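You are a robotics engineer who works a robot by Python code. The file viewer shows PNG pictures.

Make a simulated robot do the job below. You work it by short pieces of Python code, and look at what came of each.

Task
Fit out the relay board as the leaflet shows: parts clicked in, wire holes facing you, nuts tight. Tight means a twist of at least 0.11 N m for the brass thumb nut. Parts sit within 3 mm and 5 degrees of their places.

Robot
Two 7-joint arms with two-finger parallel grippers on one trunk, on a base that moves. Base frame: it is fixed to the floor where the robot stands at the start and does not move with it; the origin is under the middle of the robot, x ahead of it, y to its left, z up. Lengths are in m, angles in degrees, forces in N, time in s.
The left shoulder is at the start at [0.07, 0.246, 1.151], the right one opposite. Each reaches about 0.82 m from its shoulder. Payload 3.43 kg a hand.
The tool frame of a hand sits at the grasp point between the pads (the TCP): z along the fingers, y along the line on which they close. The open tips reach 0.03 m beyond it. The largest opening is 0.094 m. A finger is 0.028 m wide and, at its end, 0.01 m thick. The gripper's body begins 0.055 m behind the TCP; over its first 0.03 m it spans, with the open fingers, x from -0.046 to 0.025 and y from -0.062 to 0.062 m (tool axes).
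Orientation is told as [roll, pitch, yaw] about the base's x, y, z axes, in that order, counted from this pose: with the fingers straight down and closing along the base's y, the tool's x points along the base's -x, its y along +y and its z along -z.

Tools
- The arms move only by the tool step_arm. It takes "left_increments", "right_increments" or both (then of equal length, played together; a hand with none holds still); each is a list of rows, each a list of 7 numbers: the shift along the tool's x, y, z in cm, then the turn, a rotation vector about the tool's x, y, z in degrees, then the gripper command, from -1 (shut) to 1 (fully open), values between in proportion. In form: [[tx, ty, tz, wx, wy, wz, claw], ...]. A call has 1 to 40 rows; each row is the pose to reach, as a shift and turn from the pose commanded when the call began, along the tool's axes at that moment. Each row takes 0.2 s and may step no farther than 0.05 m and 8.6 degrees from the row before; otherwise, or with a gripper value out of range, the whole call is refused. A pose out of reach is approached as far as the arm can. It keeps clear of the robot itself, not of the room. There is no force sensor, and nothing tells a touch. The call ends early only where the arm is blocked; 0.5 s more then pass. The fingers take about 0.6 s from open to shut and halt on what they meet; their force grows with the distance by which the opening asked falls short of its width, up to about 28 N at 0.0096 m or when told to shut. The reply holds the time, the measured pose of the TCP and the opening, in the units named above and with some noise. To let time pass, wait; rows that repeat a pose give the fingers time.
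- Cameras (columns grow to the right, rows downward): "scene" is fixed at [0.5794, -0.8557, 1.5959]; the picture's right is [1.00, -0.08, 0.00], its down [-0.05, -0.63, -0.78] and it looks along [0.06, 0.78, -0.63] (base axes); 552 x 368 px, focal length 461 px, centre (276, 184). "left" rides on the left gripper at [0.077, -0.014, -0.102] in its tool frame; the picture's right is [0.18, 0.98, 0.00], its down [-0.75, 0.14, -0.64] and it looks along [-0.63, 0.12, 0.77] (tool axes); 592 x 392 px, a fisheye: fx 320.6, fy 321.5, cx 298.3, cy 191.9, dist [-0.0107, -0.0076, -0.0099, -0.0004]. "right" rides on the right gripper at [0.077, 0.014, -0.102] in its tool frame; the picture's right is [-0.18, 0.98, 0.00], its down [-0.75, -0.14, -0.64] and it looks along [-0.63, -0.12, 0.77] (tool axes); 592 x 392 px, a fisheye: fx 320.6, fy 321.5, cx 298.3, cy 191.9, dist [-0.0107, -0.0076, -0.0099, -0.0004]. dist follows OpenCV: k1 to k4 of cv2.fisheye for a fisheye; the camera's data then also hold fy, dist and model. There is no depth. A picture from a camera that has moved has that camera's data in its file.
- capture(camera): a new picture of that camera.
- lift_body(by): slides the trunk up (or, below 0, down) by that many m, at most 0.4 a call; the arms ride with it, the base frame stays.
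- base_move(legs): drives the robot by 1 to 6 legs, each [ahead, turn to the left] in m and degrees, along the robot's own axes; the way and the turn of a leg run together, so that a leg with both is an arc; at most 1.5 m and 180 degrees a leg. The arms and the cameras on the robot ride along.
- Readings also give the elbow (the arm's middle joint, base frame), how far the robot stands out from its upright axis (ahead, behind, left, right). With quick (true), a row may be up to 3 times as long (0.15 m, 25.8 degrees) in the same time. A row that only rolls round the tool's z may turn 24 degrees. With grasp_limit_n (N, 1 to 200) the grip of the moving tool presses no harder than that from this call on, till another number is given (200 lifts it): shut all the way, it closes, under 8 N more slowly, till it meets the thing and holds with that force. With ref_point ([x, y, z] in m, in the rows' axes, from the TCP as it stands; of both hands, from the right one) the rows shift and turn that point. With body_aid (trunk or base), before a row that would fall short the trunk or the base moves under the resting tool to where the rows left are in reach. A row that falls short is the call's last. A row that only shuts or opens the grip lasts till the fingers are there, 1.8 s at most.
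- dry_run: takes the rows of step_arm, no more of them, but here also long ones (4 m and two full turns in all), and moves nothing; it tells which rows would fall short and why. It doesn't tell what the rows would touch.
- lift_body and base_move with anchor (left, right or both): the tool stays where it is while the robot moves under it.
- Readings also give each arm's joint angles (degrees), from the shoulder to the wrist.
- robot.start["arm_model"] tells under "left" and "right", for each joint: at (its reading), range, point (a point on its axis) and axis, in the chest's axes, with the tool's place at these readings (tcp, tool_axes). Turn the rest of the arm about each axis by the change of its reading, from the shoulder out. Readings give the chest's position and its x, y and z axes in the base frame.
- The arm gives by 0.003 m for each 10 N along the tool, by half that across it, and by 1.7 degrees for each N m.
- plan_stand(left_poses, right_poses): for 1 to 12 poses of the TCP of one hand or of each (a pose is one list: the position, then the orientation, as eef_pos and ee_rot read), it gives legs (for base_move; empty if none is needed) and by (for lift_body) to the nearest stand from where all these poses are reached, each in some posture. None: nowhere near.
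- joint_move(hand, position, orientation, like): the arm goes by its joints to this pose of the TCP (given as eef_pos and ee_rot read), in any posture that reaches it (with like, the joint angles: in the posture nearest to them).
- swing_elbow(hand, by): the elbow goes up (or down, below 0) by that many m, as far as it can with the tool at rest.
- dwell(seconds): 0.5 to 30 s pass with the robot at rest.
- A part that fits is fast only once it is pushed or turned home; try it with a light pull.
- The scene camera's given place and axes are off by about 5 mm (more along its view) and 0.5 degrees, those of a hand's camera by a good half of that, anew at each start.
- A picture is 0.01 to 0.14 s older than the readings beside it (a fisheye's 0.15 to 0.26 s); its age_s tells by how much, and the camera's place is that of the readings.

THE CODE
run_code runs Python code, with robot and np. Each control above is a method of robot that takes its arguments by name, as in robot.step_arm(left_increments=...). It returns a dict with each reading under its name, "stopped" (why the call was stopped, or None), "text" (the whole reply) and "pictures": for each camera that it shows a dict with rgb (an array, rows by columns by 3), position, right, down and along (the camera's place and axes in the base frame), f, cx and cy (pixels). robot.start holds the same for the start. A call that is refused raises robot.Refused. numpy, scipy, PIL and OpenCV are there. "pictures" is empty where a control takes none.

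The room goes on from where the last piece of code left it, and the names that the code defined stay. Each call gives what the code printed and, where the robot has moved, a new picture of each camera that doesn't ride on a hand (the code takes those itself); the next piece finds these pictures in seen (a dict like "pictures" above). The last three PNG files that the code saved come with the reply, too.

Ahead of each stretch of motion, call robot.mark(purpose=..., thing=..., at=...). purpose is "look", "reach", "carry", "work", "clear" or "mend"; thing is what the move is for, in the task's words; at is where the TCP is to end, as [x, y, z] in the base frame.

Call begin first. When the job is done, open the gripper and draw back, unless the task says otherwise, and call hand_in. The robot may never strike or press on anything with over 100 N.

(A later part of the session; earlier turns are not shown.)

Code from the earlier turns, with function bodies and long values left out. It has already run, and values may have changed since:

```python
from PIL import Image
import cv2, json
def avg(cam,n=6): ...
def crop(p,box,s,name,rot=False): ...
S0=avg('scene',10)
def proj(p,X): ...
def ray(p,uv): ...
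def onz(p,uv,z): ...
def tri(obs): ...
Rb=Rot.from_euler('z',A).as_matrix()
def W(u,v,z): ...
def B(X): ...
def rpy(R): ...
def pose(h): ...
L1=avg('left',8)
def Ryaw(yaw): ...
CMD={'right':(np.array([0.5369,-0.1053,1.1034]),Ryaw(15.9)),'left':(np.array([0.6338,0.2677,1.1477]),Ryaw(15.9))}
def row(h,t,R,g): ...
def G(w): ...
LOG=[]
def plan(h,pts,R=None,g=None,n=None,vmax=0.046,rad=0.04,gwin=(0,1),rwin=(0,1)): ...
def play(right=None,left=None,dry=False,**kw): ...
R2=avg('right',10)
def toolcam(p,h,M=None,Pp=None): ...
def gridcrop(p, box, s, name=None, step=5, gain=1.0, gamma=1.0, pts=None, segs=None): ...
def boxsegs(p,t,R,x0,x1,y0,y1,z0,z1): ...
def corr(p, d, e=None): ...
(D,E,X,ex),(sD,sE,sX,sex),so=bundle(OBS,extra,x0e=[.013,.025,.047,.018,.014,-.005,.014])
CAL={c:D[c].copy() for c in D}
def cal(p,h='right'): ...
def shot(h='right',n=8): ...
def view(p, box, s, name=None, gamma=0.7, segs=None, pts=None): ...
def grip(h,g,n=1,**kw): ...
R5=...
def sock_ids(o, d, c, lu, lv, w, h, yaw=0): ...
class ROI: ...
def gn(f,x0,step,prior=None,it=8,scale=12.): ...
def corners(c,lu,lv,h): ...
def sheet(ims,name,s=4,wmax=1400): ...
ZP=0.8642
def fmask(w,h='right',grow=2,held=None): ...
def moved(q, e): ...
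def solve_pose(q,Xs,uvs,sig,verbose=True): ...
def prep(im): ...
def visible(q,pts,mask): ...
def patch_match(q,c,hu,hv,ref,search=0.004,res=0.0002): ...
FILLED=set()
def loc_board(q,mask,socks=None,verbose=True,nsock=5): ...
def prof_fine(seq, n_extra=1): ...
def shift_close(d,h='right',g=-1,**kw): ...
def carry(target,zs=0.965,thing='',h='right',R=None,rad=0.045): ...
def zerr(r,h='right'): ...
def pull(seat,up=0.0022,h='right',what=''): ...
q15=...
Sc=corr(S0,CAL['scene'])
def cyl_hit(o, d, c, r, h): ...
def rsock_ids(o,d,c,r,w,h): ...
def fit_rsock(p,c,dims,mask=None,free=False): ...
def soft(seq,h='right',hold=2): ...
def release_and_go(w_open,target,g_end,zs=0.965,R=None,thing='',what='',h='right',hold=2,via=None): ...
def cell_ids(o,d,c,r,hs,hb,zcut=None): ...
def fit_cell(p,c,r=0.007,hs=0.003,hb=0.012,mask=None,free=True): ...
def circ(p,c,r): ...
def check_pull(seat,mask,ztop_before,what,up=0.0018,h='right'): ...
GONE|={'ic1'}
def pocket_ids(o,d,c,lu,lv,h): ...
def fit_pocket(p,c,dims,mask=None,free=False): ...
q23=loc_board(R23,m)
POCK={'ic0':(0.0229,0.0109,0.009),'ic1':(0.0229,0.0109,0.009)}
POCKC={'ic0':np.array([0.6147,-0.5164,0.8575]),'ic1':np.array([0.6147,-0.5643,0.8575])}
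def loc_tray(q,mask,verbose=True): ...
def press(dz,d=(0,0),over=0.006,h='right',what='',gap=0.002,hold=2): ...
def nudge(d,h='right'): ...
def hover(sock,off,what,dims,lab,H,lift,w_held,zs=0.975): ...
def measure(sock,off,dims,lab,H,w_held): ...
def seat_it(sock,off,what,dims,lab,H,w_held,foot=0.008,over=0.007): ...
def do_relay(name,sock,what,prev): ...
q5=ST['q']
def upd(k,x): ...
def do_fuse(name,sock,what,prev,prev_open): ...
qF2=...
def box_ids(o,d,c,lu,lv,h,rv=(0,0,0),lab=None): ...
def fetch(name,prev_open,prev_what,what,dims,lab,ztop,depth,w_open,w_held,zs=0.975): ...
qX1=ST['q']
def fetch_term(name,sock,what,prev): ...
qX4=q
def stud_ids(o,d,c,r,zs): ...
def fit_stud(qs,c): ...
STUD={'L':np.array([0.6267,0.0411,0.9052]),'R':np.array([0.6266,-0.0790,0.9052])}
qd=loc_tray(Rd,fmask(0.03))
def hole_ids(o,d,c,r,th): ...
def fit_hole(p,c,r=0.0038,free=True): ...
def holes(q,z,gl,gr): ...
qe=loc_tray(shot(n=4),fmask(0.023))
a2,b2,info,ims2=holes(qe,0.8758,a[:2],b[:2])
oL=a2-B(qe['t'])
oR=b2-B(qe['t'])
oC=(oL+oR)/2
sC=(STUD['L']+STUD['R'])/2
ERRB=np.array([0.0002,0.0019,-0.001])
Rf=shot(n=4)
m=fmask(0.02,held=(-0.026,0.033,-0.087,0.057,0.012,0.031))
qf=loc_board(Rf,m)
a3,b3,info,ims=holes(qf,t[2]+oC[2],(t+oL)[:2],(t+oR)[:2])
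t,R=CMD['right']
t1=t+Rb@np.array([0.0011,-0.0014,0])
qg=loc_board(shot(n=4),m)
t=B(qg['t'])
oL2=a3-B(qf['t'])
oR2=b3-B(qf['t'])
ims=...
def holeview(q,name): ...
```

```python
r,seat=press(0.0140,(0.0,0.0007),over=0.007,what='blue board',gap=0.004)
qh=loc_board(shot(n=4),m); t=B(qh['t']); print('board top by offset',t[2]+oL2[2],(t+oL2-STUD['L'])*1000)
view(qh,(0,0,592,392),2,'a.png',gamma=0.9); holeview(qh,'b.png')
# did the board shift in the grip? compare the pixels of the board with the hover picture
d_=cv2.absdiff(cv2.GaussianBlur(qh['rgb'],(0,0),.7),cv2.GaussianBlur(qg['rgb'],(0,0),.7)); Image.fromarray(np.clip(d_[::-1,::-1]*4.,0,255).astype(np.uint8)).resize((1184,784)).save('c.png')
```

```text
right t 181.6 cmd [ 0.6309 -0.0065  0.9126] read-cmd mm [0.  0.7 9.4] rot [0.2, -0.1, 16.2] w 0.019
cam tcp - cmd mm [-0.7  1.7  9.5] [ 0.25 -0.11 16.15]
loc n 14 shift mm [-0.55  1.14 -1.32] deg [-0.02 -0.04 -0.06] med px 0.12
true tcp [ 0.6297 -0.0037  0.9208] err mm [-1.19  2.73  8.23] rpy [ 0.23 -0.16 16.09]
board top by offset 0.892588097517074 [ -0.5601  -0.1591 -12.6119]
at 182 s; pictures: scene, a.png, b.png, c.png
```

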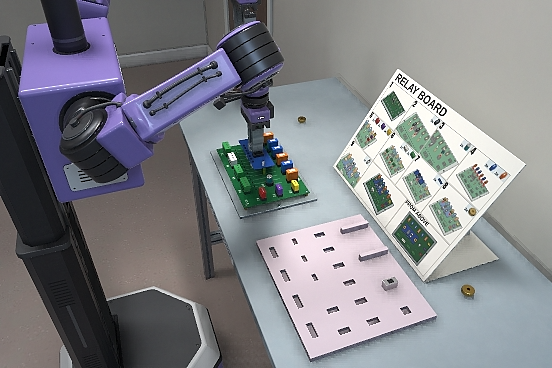

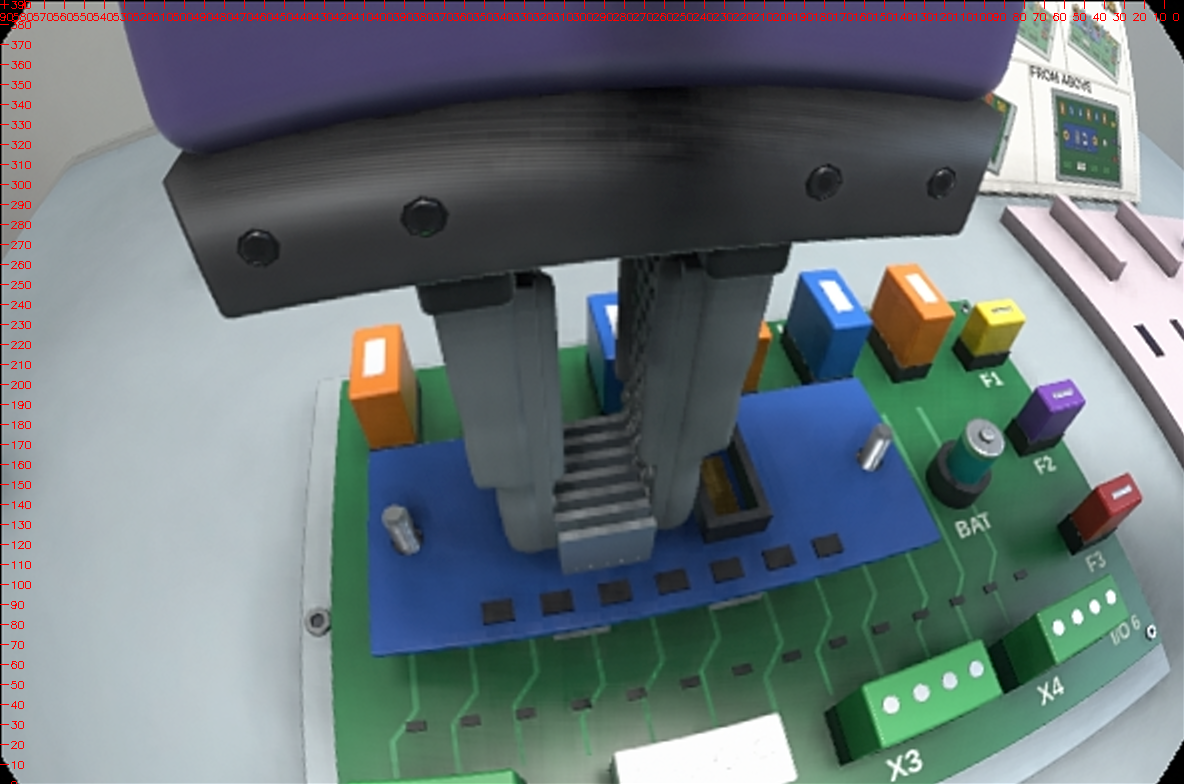

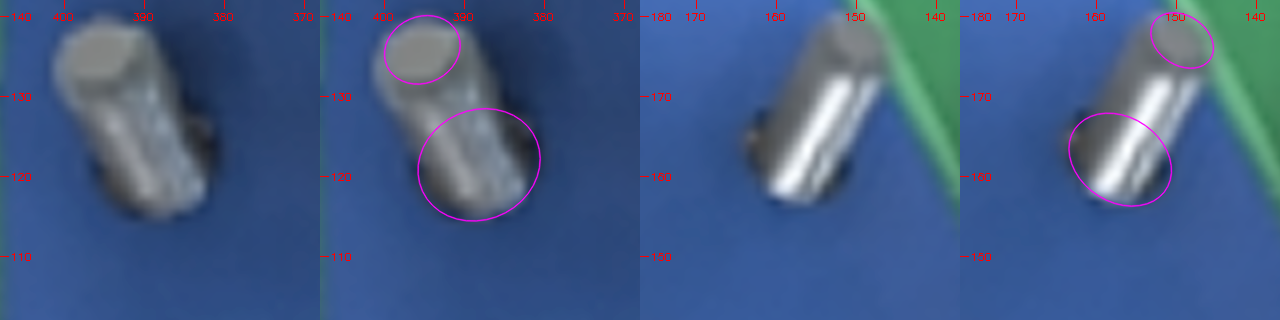

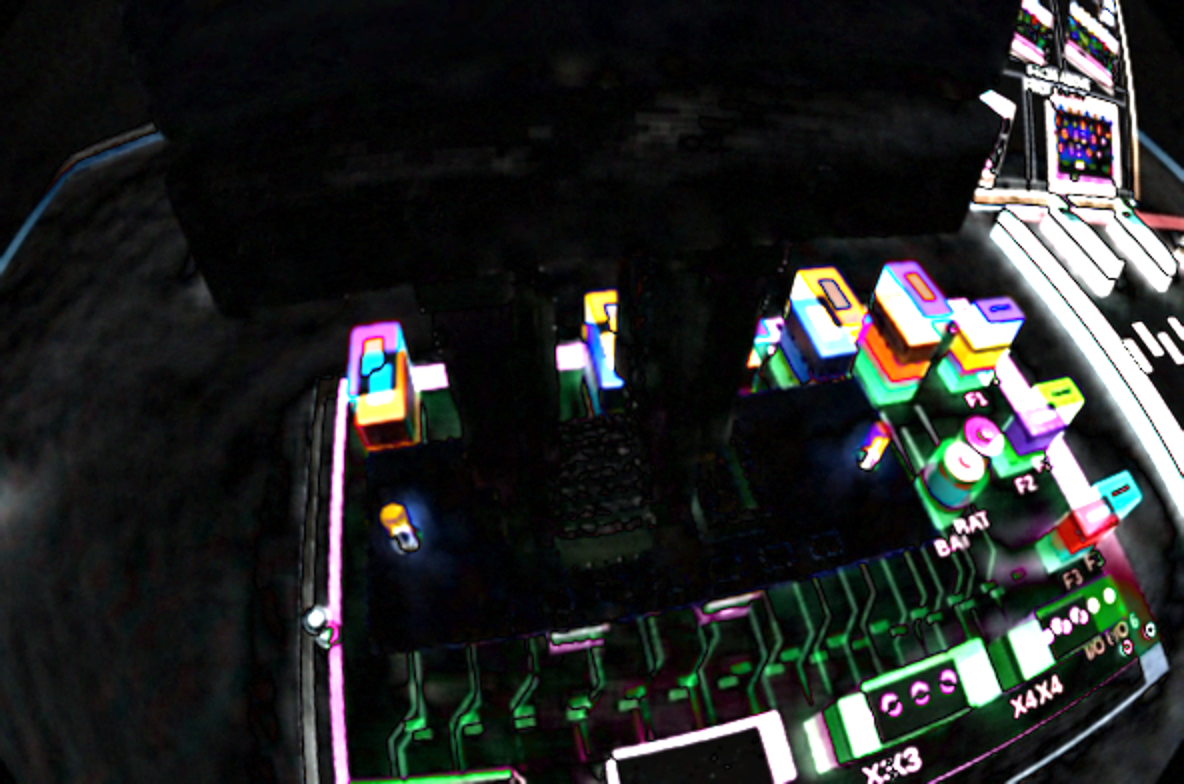

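```python
seat2=seat+0.0017
qi,rise=check_pull(seat2,m,B(qh['t'])[2],'blue board',up=0.002)
print('board top',B(qi['t'])[2]+oL2[2]); holeview(qi,'b.png')
```

```text
right t 182.4 cmd [ 0.6309 -0.0065  0.9233] read-cmd mm [ 0.4  0.7 -1.1] rot [0.1, 0.5, 16.2] w 0.019
cam tcp - cmd mm [-1.1  1.4 -2.2] [ 0.25  0.5  16.11]
loc n 14 shift mm [ 0.12  1.48 -0.26] deg [-0.12 -0.08  0.04] med px 0.13
true tcp [ 0.6302 -0.0038  0.921 ] err mm [-0.78  2.66 -2.35] rpy [ 0.13  0.42 16.15]
rise under pull mm 0.12 pull mm 2.35
board top 0.8927116308734266
at 182 s; pictures: scene, b.png
```

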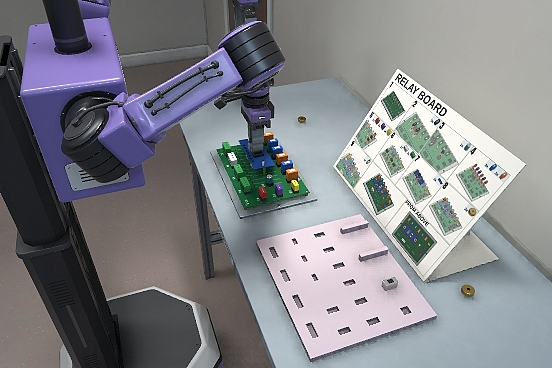

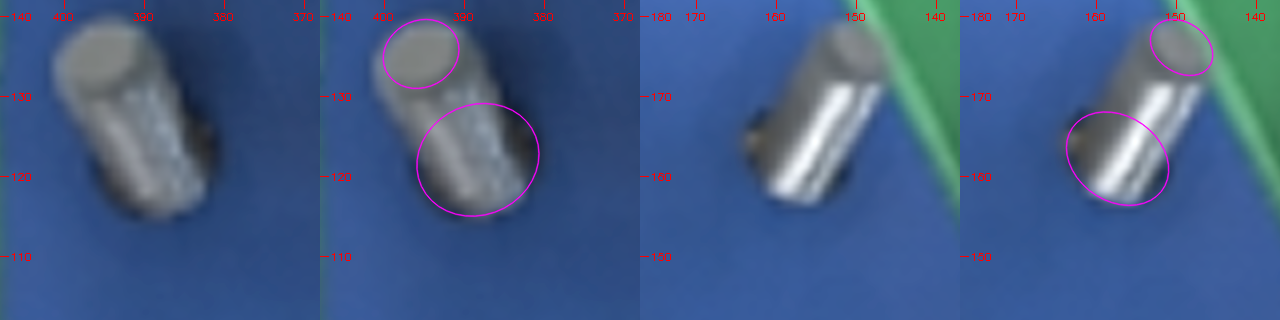

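```python
def hex_hit(o,d,c,ap,h,ang):
    o=o-c; tn=(0-o[2])/d[...,2]; tf=(-h-o[2])/d[...,2]; f=np.zeros(d.shape[:-1],int)
    for k in range(3):
        n=np.array([np.cos(ang+k*np.pi/3),np.sin(ang+k*np.pi/3),0]); dn=d@n; dn=np.where(abs(dn)<1e-9,1e-9,dn); on=o@n
        t1=(-ap-on)/dn; t2=(ap-on)/dn; a_=np.minimum(t1,t2); f=np.where(a_>tn,k+1,f); tn=np.maximum(tn,a_); tf=np.minimum(tf,np.maximum(t1,t2))
    return np.where(tn<tf,tn,np.inf),f
def stud_ids2(o,d,x,ang):
    c=np.array(x[:3]); t1,f1,_,_=cyl_hit(o,d,c,x[3],c[2]-x[4]); t2,f2=hex_hit(o,d,np.array([c[0],c[1],x[4]]),x[5],x[4]-ZP,ang)
    side=np.isfinite(t1)&(t1<=t2); Pp=o-c+d*np.where(side,t1,0)[...,None]; oo=o-c
    lat=(Pp[...,0]*oo[1]-Pp[...,1]*oo[0])/np.hypot(oo[0],oo[1])/x[3]; band=np.clip(((lat+1)*3).astype(int),0,5)
    return np.where(side,np.where(f1==2,1,6+band),np.where(np.isfinite(t2),2+f2,0))
for k,qs in (('L',[R5,q15,q23,qX1]),('R',[R5,q5,q23,qF2,q15])):
    c=STUD[k]; ros=[ROI(q,corners((c[0],c[1],0.906),0.010,0.010,0.024)@Rb.T,pad=2) for q in qs]
    f=lambda x:np.concatenate([ro.res(stud_ids2(ro.o,ro.d,x,np.pi/2),12,.55) for ro in ros])
    x,e=gn(f,[c[0],c[1],0.9055,0.0025,0.890,0.0042],0.00015,scale=20,it=10); print(k,x*1000,e)
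    ims=[ro.res(stud_ids2(ro.o,ro.d,x,np.pi/2),12,.55,img=True) for ro in ros]
sheet(ims,'a.png',4)
ims=[]
for q,X_ in ((Sc,(0.8865,-0.570,0.855)),(Sc,(0.837,0.157,0.855)),(cal(L1,'left'),(0.837,0.157,0.855)),(q5,(0.837,0.157,0.855)),(qX4,(0.837,0.157,0.855))):
    uv=np.round(proj(q,W(*X_))); print(uv); ims.append(gridcrop(q,(uv[0]-16,uv[1]-16,uv[0]+16,uv[1]+16),8.5,step=4))
Ln=shot('left',4); view(Ln,(0,0,592,392),2,'c.png',gamma=.9)
Image.fromarray(np.hstack(ims)).save('b.png')
```

```text
L [626.6147  41.2328 904.0205   2.5504 890.0905   4.3495] 20.37871539534676
R [626.7587 -79.1086 905.0124   2.2672 889.8708   4.4102] 19.150715912339
[468. 292.]
[303. 119.]
[329. 145.]
[567. 230.]
[550. 292.]
cam tcp - cmd mm [ 0.4  1.7 -0.5] [ 0.06  0.06 16.03]
at 182 s; pictures: a.png, c.png, b.png
```

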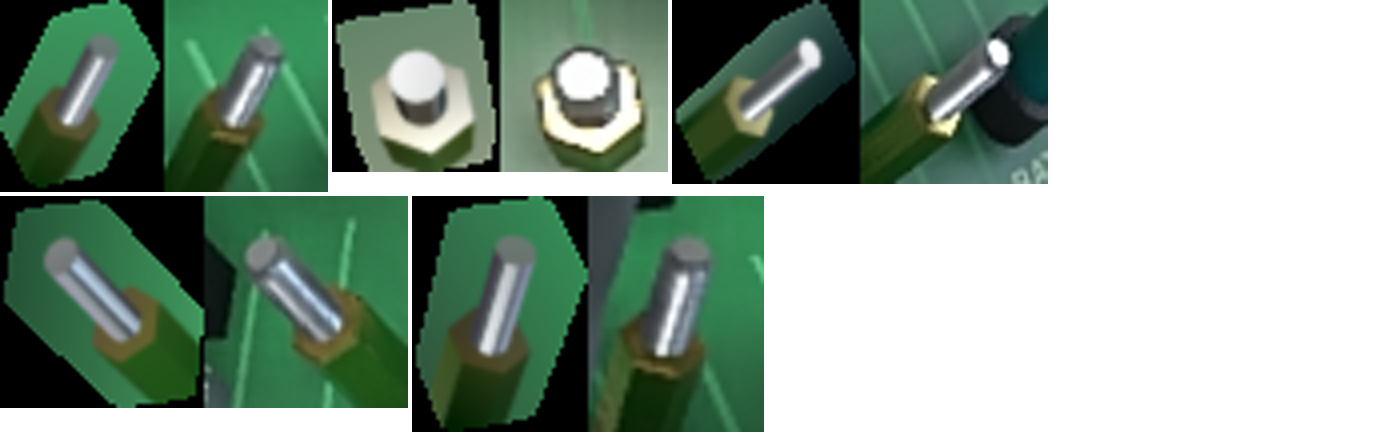

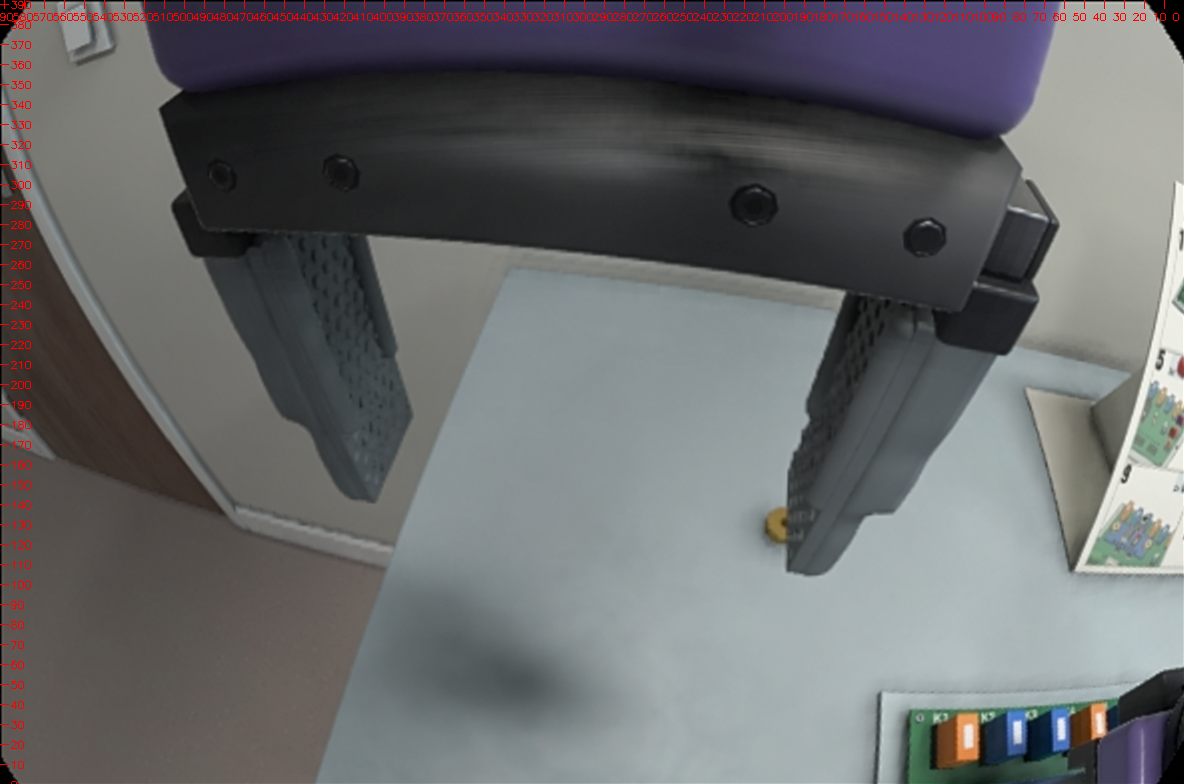

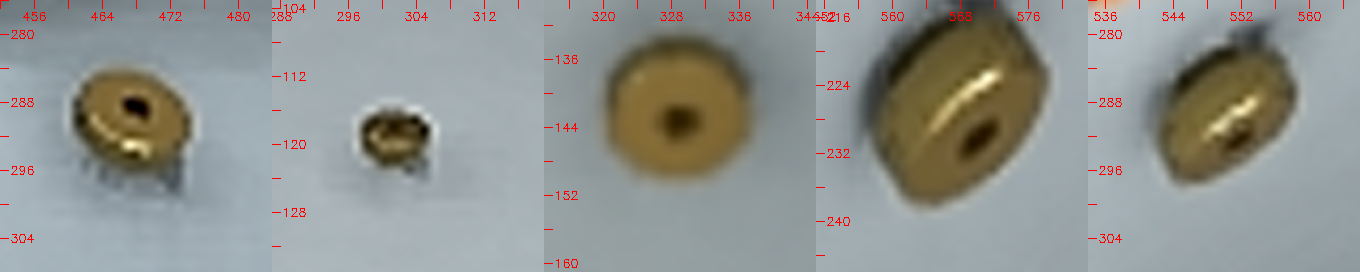

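```python
def onv(p,uv,v):
    o=B(p['position']); d=B(ray(p,np.array(uv,float))); return o+d*(v-o[1])/d[1]
def nut_ids(o,d,c,r,h,rh=0.0028):
    t,f,_,_=cyl_hit(o,d,c,r,h); hit=np.isfinite(t); Pp=o-c+d*np.where(hit,t,0)[...,None]
    return np.where(hit,np.where((f==2)&(np.hypot(Pp[...,0],Pp[...,1])<rh),3,f),0)
L1c=corr(L1,CAL['left'],E['L1'])
Y,e=tri([(L1c,np.array([328.8,143.2])),(q5,np.array([570.2,230.4])),(qX4,np.array([551.6,292.3]))]); print('nut L hole',B(Y),e); nutL=B(Y)
print('nut R hole at that height',B(onz(Sc,np.array([468,288.4]),nutL[2])))
i1=view(qd,(100,205,160,290),9,gamma=.9)
i2=gridcrop(S0,(410,262,510,305),8); Image.fromarray(i2).save('b.png'); Image.fromarray(i1).save('a.png')
for n,uv,z in [('BR',(424.0,281.3),0.848),('foot',(498.3,258.6),0.848),('BL',(332.4,165.6),0.848)]: print(n,B(onz(Sc,np.array(uv),z)))
for v in(-0.515,-0.52): print('TR',onv(Sc,(525.9,164),v))
Snow=avg('scene',4); crop(Snow,(0,0,300,368),3,'c.png')
```

```text
nut L hole [0.8318 0.155  0.8596] [array([ 0.3772, -0.1541]), array([-0.2882, -0.4899]), array([-0.1393,  0.655 ])]
nut R hole at that height [ 0.8899 -0.5646  0.8596]
BR [ 0.8255 -0.5122  0.848 ]
foot [ 1.0133 -0.5139  0.848 ]
BL [ 0.8225 -0.0871  0.848 ]
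TR [ 0.9713 -0.515   1.1122]
TR [ 0.9643 -0.52    1.1173]
at 182 s; pictures: b.png, a.png, c.png
```

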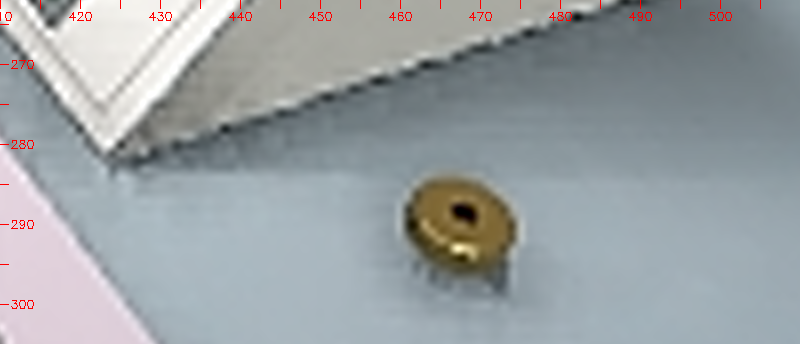

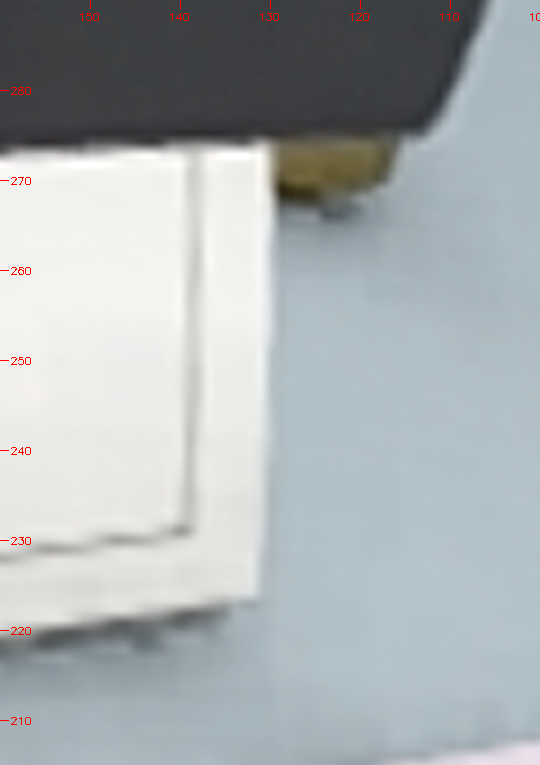

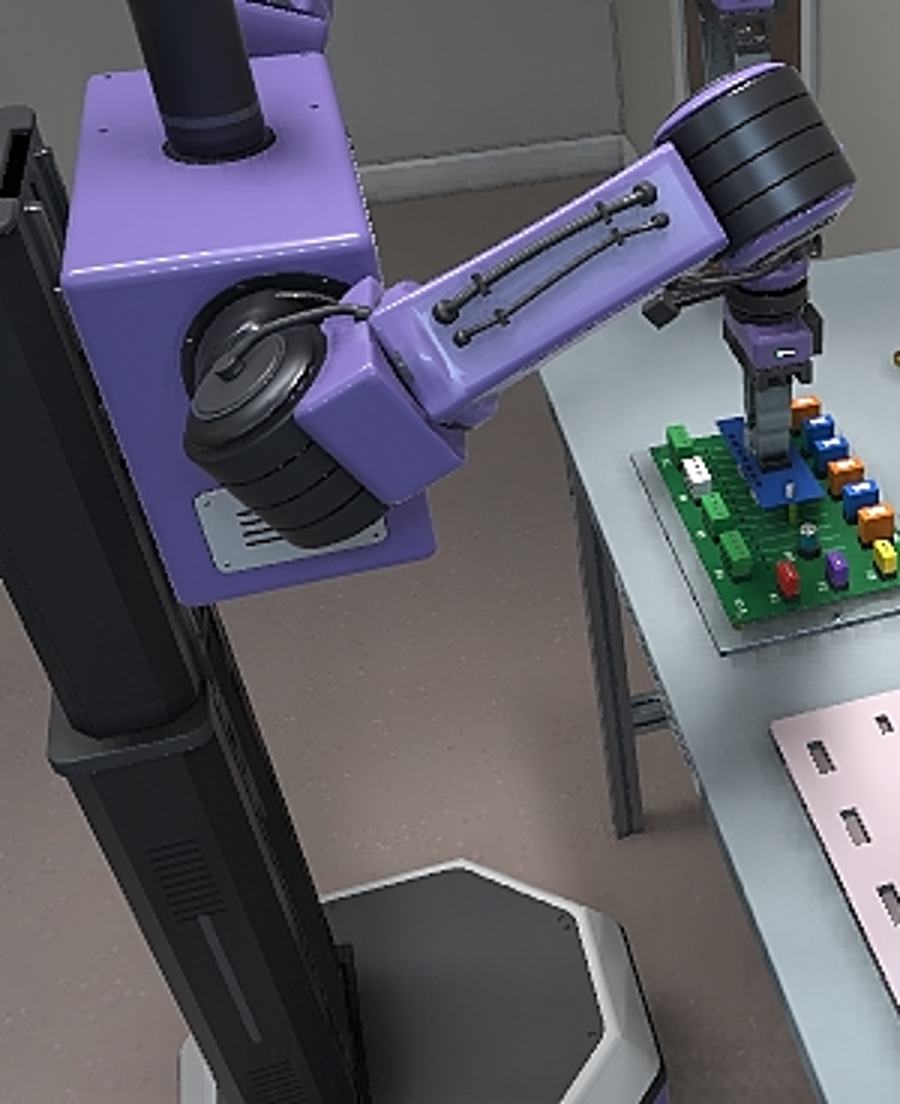

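```python
nutR=np.array([0.8899,-0.5646,0.8596])
def P6(u,v,z,yaw): return [float(a) for a in W(u,v,z)]+[0.,0.,float(yaw)]
r=robot.plan_stand(left_poses=[P6(0.832,0.155,0.876,16),P6(0.6267,0.0411,0.92,90)],right_poses=[P6(0.89,-0.5646,0.876,106),P6(0.89,-0.6,0.98,106),P6(0.6266,-0.079,0.92,16),P6(0.745,-0.5,0.89,16)])
print(r['text'])
Sn=corr(Snow,CAL['scene'])
for v in(-0.14,-0.17,-0.2): print('chest corner',onv(Sn,(145.3,184.5),v))
t=np.array([0.4803,0.1135,1.1475]); R=Ryaw(0)
sg=boxsegs(Sc,t,R,-.046,.025,-.062,.062,-.085,-.055)
i1=gridcrop(S0,(135,0,235,100),7,segs=sg)
t=np.array([0.2841,-0.2192,1.1036]); sg=boxsegs(Sc,t,R,-.046,.025,-.062,.062,-.085,-.055)+[proj(Sc,t+np.stack([.05*np.cos(np.linspace(0,6.3,30)),.05*np.sin(np.linspace(0,6.3,30)),np.full(30,.13)],-1))]
i2=gridcrop(S0,(10,90,110,190),7,segs=sg)
Image.fromarray(np.hstack([i1,i2])).save('a.png')
print(LOG[-1]['text'])
```

```text
legs: [[0.0, -26.6], [0.1677, 0.0], [0.0, 41.6]]
by: 0.0
chest corner [ 0.3315 -0.14    0.9542]
chest corner [ 0.3311 -0.17    0.977 ]
chest corner [ 0.3308 -0.2     0.9997]
time: 182.4
left_eef_pos: [0.5924, 0.4422, 1.1193]
left_ee_rot: [0.0, 0.1, 15.9]
left_gripper_width: 0.094
left_joint angles: [160.2, 36.3, 22.0, 99.7, -14.3, -91.3, 51.3]
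left_elbow: [0.2629, 0.4698, 1.3657]
right_eef_pos: [0.6085, 0.1685, 0.9222]
right_ee_rot: [0.1, 0.5, 16.2]
right_gripper_width: 0.019
right_joint angles: [118.5, 6.4, 56.0, 99.4, -43.0, -68.9, 94.8]
right_elbow: [0.595, -0.1234, 1.2717]
right joints allow a turn about the tool's z of: [110.0, -310.0]
trunk travel left (down, up): [-0.731, 0.109]
robot x, y, heading: [0.2026, 0.029, 16.0]
stands out: [0.547, 0.272, 0.487, 0.319]
chest position: [0.205, 0.0293, 1.1489]
chest axes: [[0.9617, 0.2742, -0.0001], [-0.2742, 0.9617, -0.0004], [0.0, 0.0004, 1.0]]
at 182 s; pictures: scene, a.png
```

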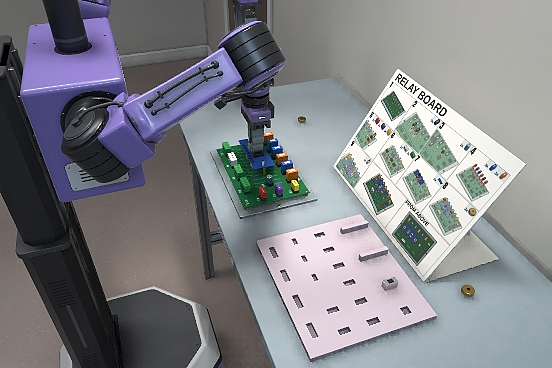

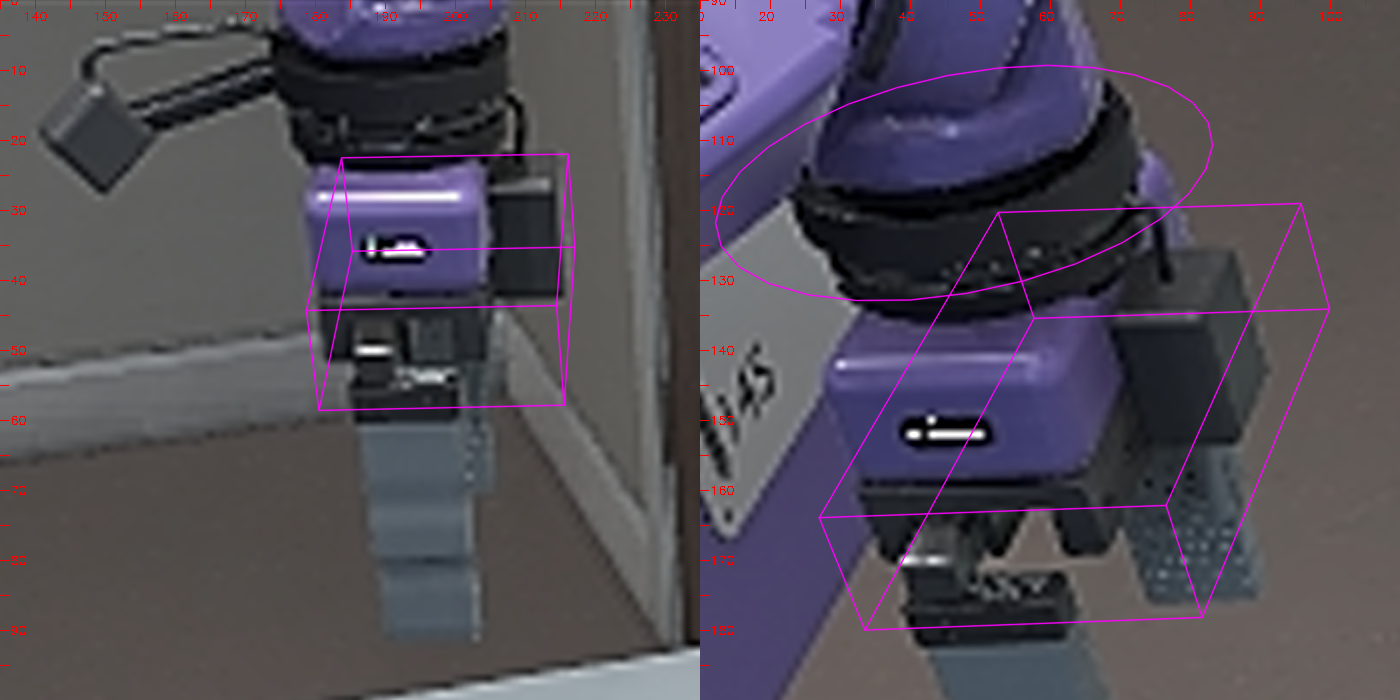

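```python
def dry(h,poses):
    # poses: (u,v,z,yaw); long yaw changes are split by the caller
    rows=[[float(a) for a in row(h,W(*p[:3]),Ryaw(p[3]),0)] for p in poses]
    return robot.dry_run(**{h+'_increments':rows})['text']
for d in (0.09,0.11,0.13):
    print(d,'R',dry('right',[(0.73-d,-0.004,0.98,16),(0.76-d,-0.45,0.99,70),(0.80-d,-0.59,0.97,106),(0.89-d,-0.585,0.92,106),(0.89-d,-0.5646,0.876,106),(0.89-d,-0.585,0.92,106),(0.78-d,-0.56,0.98,110),(0.66-d,-0.3,0.98,170),(0.627-d,-0.079,0.98,190),(0.627-d,-0.079,0.92,190)]))
    print(d,'L',dry('left',[(0.832-d,0.155,0.95,16),(0.832-d,0.155,0.876,16),(0.832-d,0.155,0.97,16),(0.627-d,0.041,0.97,90),(0.627-d,0.041,0.92,90)]))
```

```text
0.09 R every row is in reach
0.09 L left hand would fall short: row 4, 5 (row 4: the arm would meet the other arm; short by 0.078 m and 24.0 degrees; another posture of the arm reaches the last pose; with body_aid the robot looks for a place from which the rows are in reach)
0.11 R every row is in reach
0.11 L every row is in reach
0.13 R every row is in reach
0.13 L every row is in reach
at 182 s; pictures: scene
```

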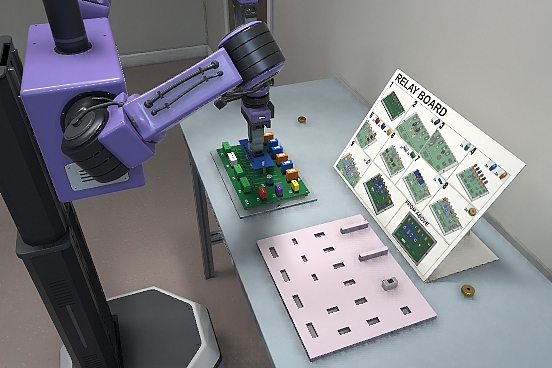

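```python
qDB=qi; b=B(CMD['right'][0])
robot.mark(purpose='clear',thing='blue board',at=W(b[0],b[1],0.97).tolist())
grip('right',G(0.0238))
robot.mark(purpose='reach',thing='right brass thumb nut',at=W(0.8899,-0.5646,0.876).tolist())
seq=plan('right',[W(b[0],b[1],0.985),W(0.71,-0.59,0.975)],Ryaw(106),G(0.042),rad=0.04,gwin=(0.2,0.6),rwin=(0.12,1))
print(len(seq),play(seq,dry=True))
r0=play(seq)
r=robot.base_move(legs=[[0.10,0]]); print(r['text'])
for h in('left','right'):
    t,R=pose(h); print(h,B(t)-B(CMD[h][0]),B(r[h+'_eef_pos'])-B(r0[h+'_eef_pos']),rpy(R))
print(B(r['chest position'])-B(r0['chest position']))
Rj=shot(n=4); view(Rj,(0,0,592,392),2,'a.png',gamma=.9)
```

```text
right t 183.2 cmd [ 0.6309 -0.0065  0.9233] read-cmd mm [ 0.7  1.5 -1.3] rot [0.0, 0.1, 16.2] w 0.0238
16 every row is in reach
right t 186.9 cmd [ 0.71  -0.59   0.975] read-cmd mm [ 0.4 -0.7  0.6] rot [-0.1, -0.2, 106.1] w 0.0418
time: 188.7
left_eef_pos: [0.6882, 0.4698, 1.1189]
left_ee_rot: [0.0, 0.0, 16.0]
left_gripper_width: 0.094
left_joint angles: [160.1, 36.3, 22.0, 99.9, -14.5, -91.1, 51.2]
left_elbow: [0.3573, 0.4987, 1.3674]
right_eef_pos: [0.9416, -0.3414, 0.9736]
right_ee_rot: [-0.2, -0.1, 106.1]
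right_gripper_width: 0.0418
right_joint angles: [117.8, 72.6, 55.6, 72.8, -47.9, -102.6, -60.8]
right_elbow: [0.6119, -0.3884, 1.1886]
trunk travel left (down, up): [-0.731, 0.109]
robot x, y, heading: [0.3026, 0.0587, 15.8]
stands out: [0.563, 0.272, 0.486, 0.664]
chest position: [0.2988, 0.0569, 1.1507]
chest axes: [[0.9613, 0.2755, 0.001], [-0.2755, 0.9613, 0.0002], [-0.0009, -0.0005, 1.0]]
left [ 0.0982  0.0023 -0.    ] [ 0.0985  0.0012 -0.0012] [ 0.031   0.0342 16.0078]
right [ 0.1     0.0021 -0.0008] [ 0.1006  0.003  -0.002 ] [ -0.0924  -0.1258 106.17  ]
[0.0998 0.0022 0.0001]
cam tcp - cmd mm [100.    2.1  -0.8] [ -0.09  -0.13 106.17]
at 189 s; pictures: scene, a.png
```

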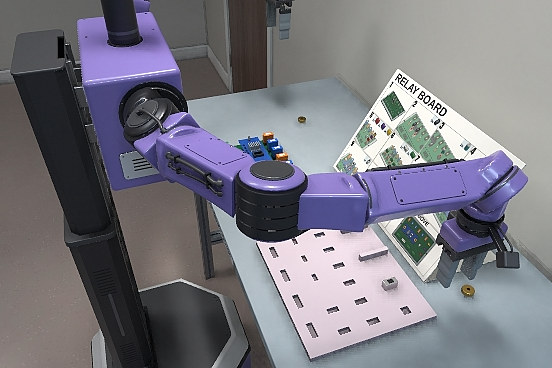

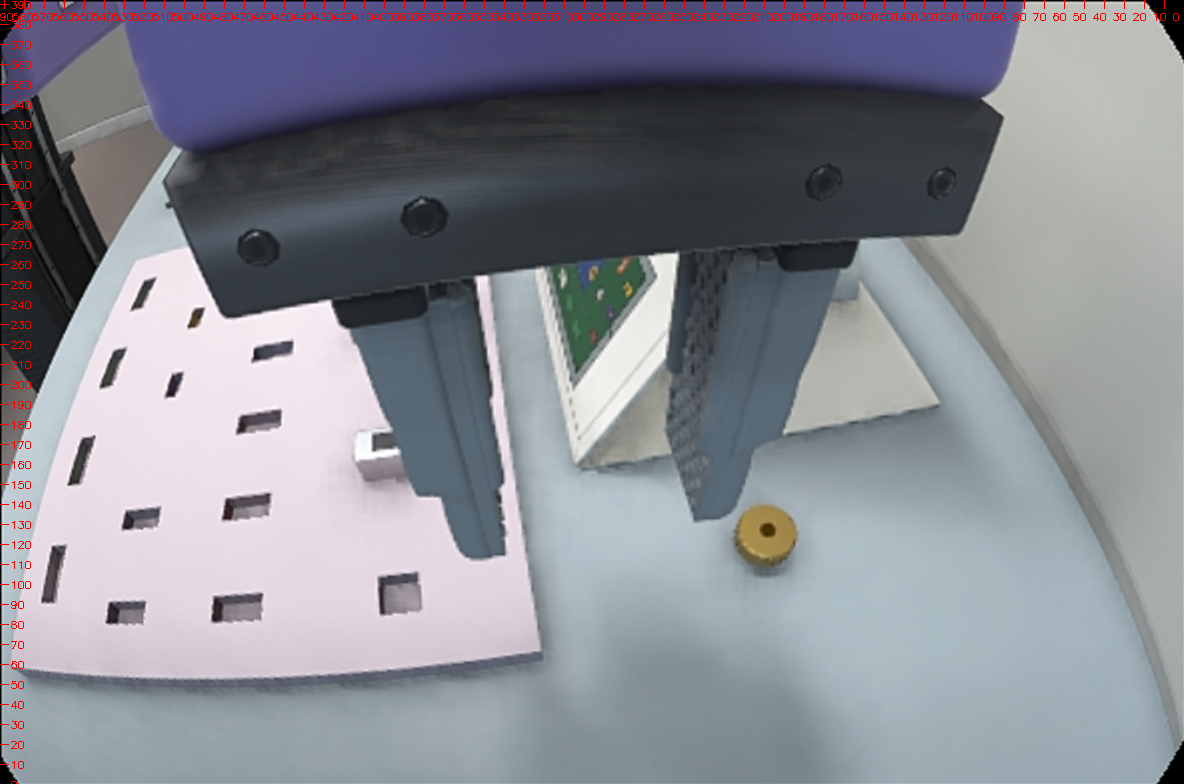

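```python
for h in('left','right'): CMD[h]=(CMD[h][0]+Rb@np.array([0.0997,0.0015,0]),CMD[h][1])
Rj['cmd']=(CMD['right'][0].copy(),CMD['right'][1])
qj=loc_tray(Rj,fmask(0.042))
def fit_nut(p,c,r=0.012,h=0.010,free=True,mask=None,pad=2):
    ro=ROI(p,corners(c,2*r,2*r,h)@Rb.T,pad=pad,mask=mask)
    ids=lambda x:nut_ids(ro.o,ro.d,np.array([x[0],x[1],c[2]]),*(x[2:] if free else (r,h,RH)))
    x,e=gn(lambda x:ro.res(ids(x),4,.55),list(c[:2])+([r,h,0.0028] if free else []),0.00015)
    return x,e,ro.res(ids(x),4,.55,img=True)
Y,e=tri([(qj,np.array([208.0,126.6])),(Sc,np.array([468,288.4]))]); print('nut R by scene+hand',B(Y),e)
ims=[]
for z in (0.8575,0.8595):
    c=B(onz(qj,np.array([208.0,126.6]),z)); x,e,im=fit_nut(qj,c); ims.append(im); print(z,x*1000,e)
print('leaflet foot edge',B(onz(qj,np.array([[301,158],[122.5,189]]),0.8475)))
print('leaflet corner',B(tri([(qj,np.array([301.5,160])),(qd,np.array([131.2,223.5]))])[0]))
sheet(ims,'a.png',8); view(qj,(180,95,320,215),7,'b.png',gamma=1)
```

```text
loc n 10 shift mm [ 2.37 -0.04 -0.82] deg [ 0.01 -0.   -0.18] med px 0.08
['pic0', 'pic1', 'prel2', 'prel3', 'prel4', 'prel5', 'pfu2', 'pte1', 'pte2', 'pte3'] err mm [ 2.94  0.49 -1.61] rpy [ -0.1   -0.14 105.99]
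nut R by scene+hand [ 0.8872 -0.5667  0.8632] [array([0.0687, 0.1307]), array([0.0427, 0.0477])]
0.8575 [ 889.4138 -563.973    12.3584   10.4549    3.2035] 12.250696972183997
0.8595 [ 888.6044 -564.9591   12.2581   10.6837    3.1709] 13.163141520565674
leaflet foot edge [[ 0.8239 -0.5134  0.8475]
 [ 1.0122 -0.5141  0.8475]]
leaflet corner [ 0.8224 -0.5142  0.8507]
at 189 s; pictures: a.png, b.png
```

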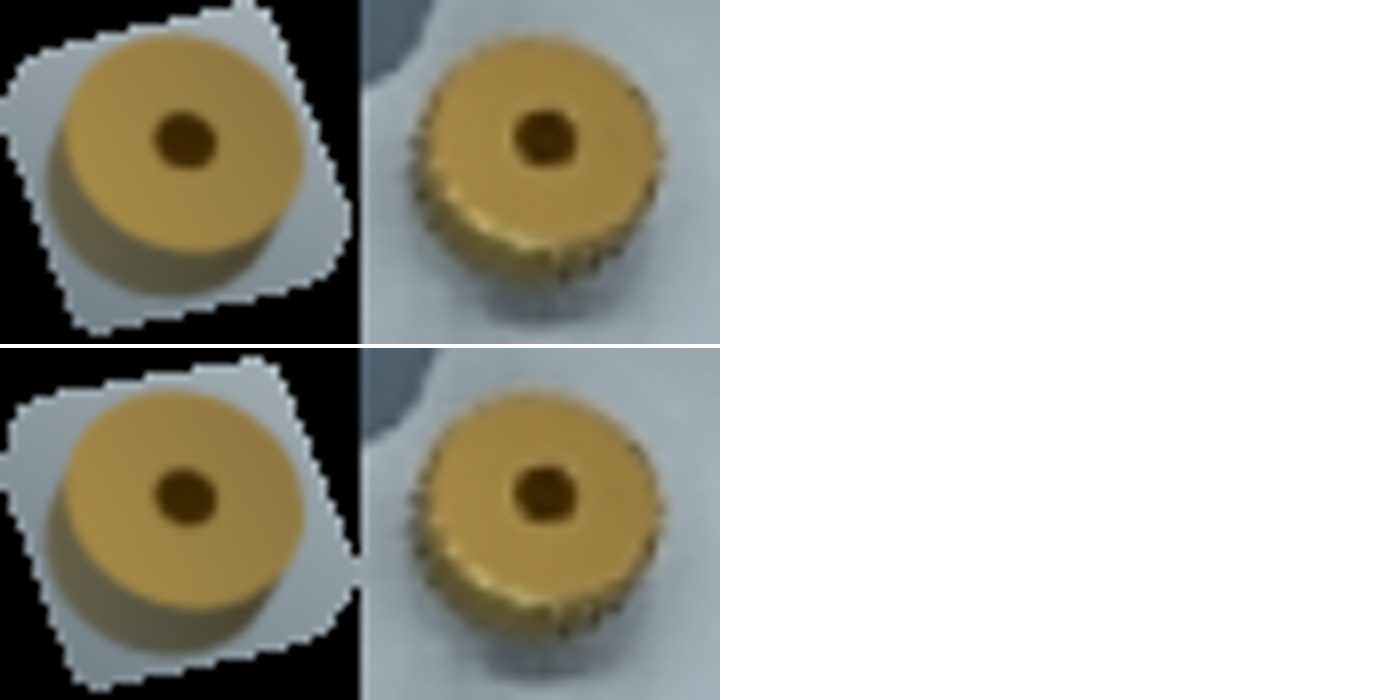

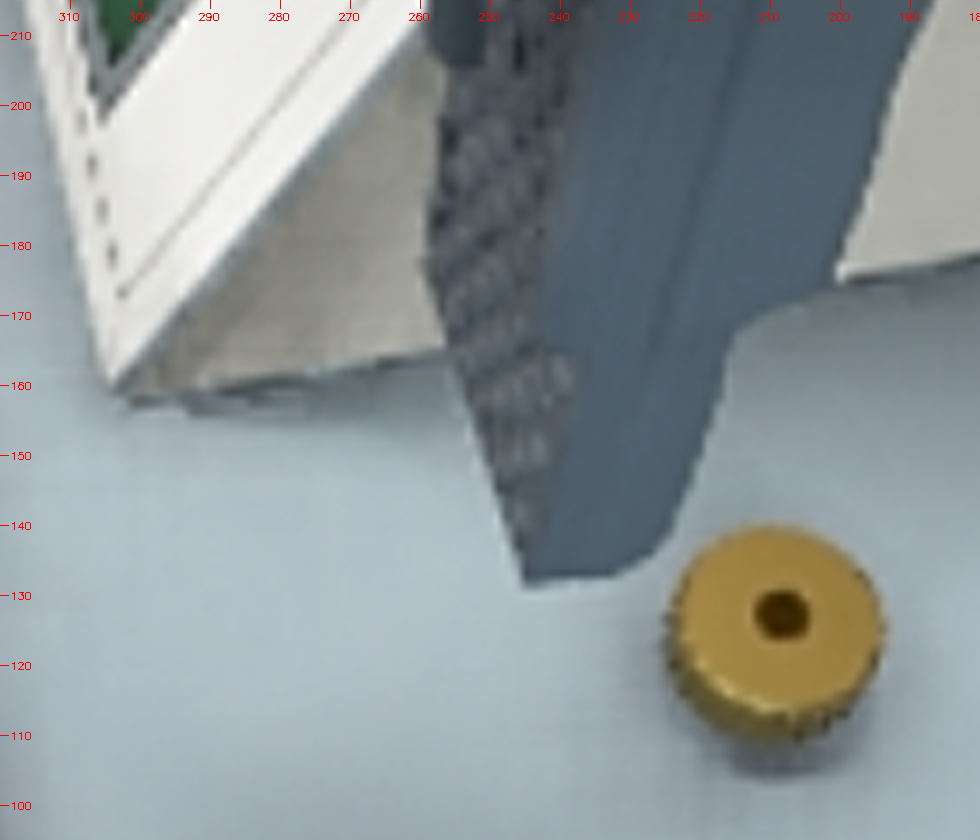

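```python
robot.mark(purpose='reach',thing='right brass thumb nut',at=W(0.888,-0.5655,0.876).tolist())
seq=soft(plan('right',[W(0.8868,-0.588,0.925),W(0.8868,-0.579,0.893)],rad=0.04))
print(play(seq,dry=True)); r=play(seq)
Rk=shot(n=4); qk=loc_tray(Rk,fmask(0.042))
view(qk,(0,0,592,392),2,'a.png',gamma=.9); view(qk,(215,95,395,225),6,'b.png',gamma=.9)
```

```text
every row is in reach
right t 190.3 cmd [ 0.8868 -0.579   0.893 ] read-cmd mm [ 2.8 -0.1 -0.5] rot [-0.1, -0.1, 106.2] w 0.0418
cam tcp - cmd mm [ 1.4 -0.3 -0.5] [ -0.03  -0.05 106.16]
[] err mm [ 1.37 -0.31 -0.53] rpy [ -0.03  -0.05 106.16]
at 190 s; pictures: scene, a.png, b.png
```

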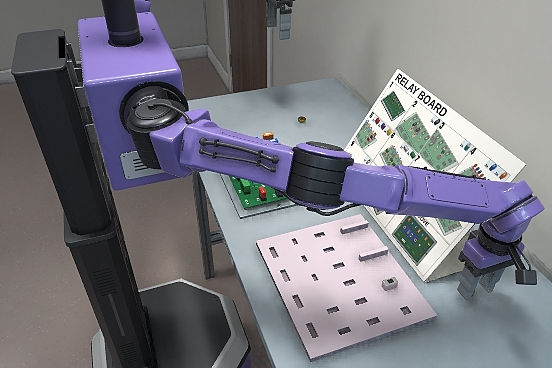

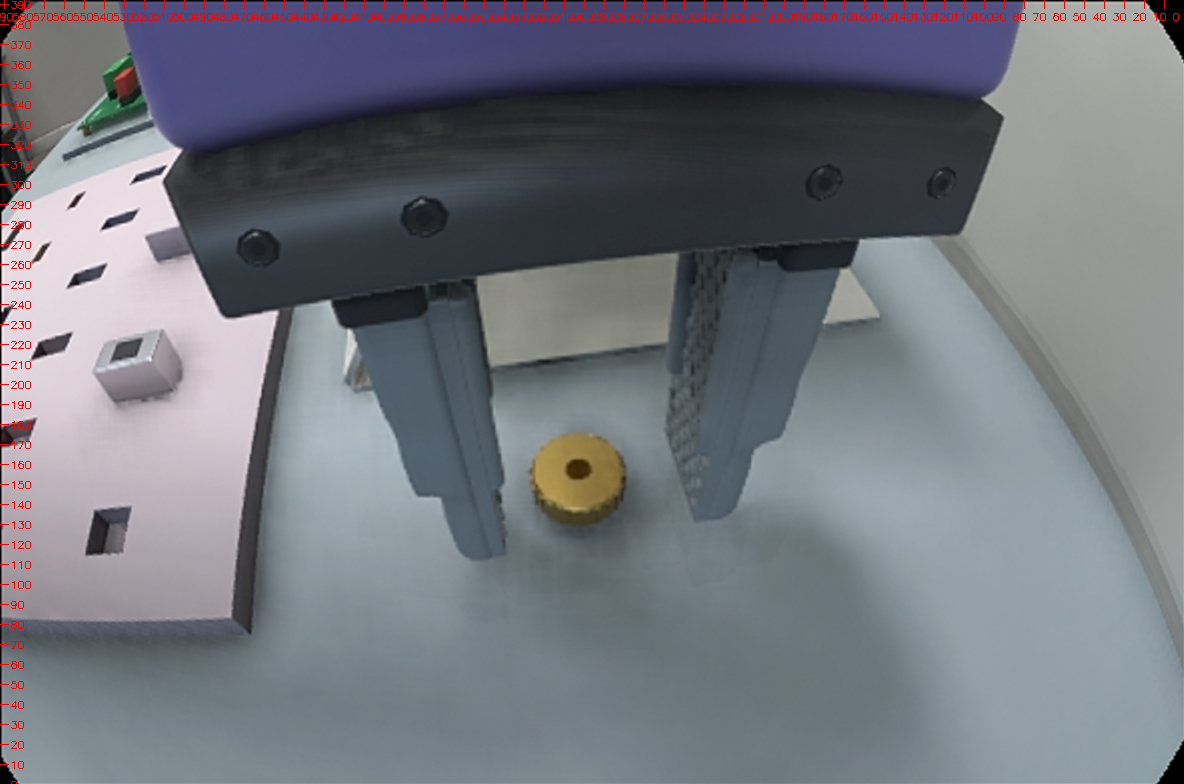

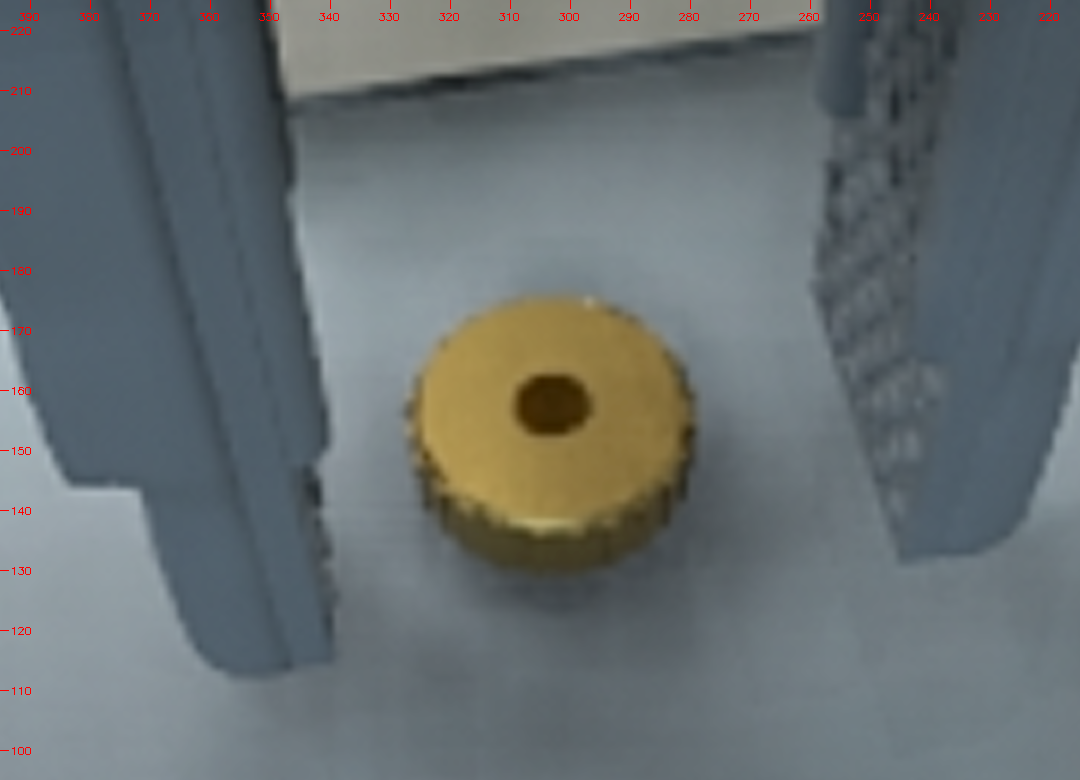

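```python
def fmask(w,h='right',grow=2,held=None):
    q=cal(toolcam(R2 if h=='right' else L1,h),h); m=np.ones((392,592),np.uint8); hw=w/2
    def fill(x0,x1,y0,y1,z0,z1):
        uv=proj(q,np.array([[x,y,z] for x in(x0,x1) for y in(y0,y1) for z in(z0,z1)])); cv2.fillConvexPoly(m,cv2.convexHull(np.round(uv).astype(np.int32)),0)
    for sg in(1,-1):
        fill(-.0135,.0135,sg*hw,sg*(hw+.0105),-.008,.0235); fill(-.0145,.0145,sg*(hw-.0015),sg*(hw+.0155),-.055,-.005)
    if held is not None: fill(*held)
    poly=np.array([[110,273],[300,258],[482,230],[514,300],[520,340],[536,392],[78,392],[88,332]])
    if h=='left': poly=np.array([[108,234],[300,260],[493,274],[514,337],[522,392],[60,392],[78,308]])
    cv2.fillPoly(m,[poly.astype(np.int32)],0)
    return cv2.erode(m,np.ones((2*grow+1,2*grow+1),np.uint8))>0
x,e,_=fit_pocket(qj,(0.7446,-0.5646,0.8575),(0.0165,0.0165,0.009),free=True); print('cell pocket',x*1000,e)
POCK['cell']=tuple(x[2:]); POCKC['cell']=np.array([x[0],x[1],0.8575]); GONE.add('cell')
qk=loc_tray(Rk,fmask(0.042))
def fit_nut2(qs,c):
    ros=[ROI(q,corners(c,0.025,0.025,0.010)@Rb.T,pad=2) for q in qs]
    f=lambda x:np.concatenate([ro.res(nut_ids(ro.o,ro.d,np.array(x[:3]),*x[3:]),4,.55) for ro in ros])
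    return gn(f,list(c)+[0.012,0.010,0.0031],0.00015)
Y,e=tri([(qj,np.array([208.2,127.2])),(qk,np.array([302.8,157.7]))]); print(B(Y),e)
x,e=fit_nut2([qj,qk],B(Y)); print(x*1000,e); print('tcp',B(qk['t']))
print('leaflet foot edge',B(onz(qk,np.array([[345,207],[262,218.5]]),0.8485)))
print('tray corner bottom',B(tri([(qj,np.array([320.5,62.5])),(qk,np.array([466.3,75.5]))])[0]))
```

```text
cell pocket [ 744.5746 -564.4022   16.4965   16.1501    8.6463] 9.759598580385584
loc n 6 shift mm [1.22 1.32 0.81] deg [ 0.    0.   -0.06] med px 0.06
['prel1', 'prel2', 'prel3', 'pfu0', 'pfu1', 'pcell'] err mm [2.66 1.   0.28] rpy [ -0.02  -0.05 106.1 ]
[ 0.8891 -0.5643  0.8588] [array([-0.0103,  0.0328]), array([ 0.0163, -0.0497])]
[ 888.9518 -564.5036  858.807    12.2049   10.19      3.294 ] 11.249346437822199
tcp [ 0.8895 -0.578   0.8933]
leaflet foot edge [[ 0.8703 -0.5157  0.8485]
 [ 0.9247 -0.5156  0.8485]]
tray corner bottom [ 0.7944 -0.5938  0.845 ]
at 190 s; pictures: none, as the robot has not moved
```

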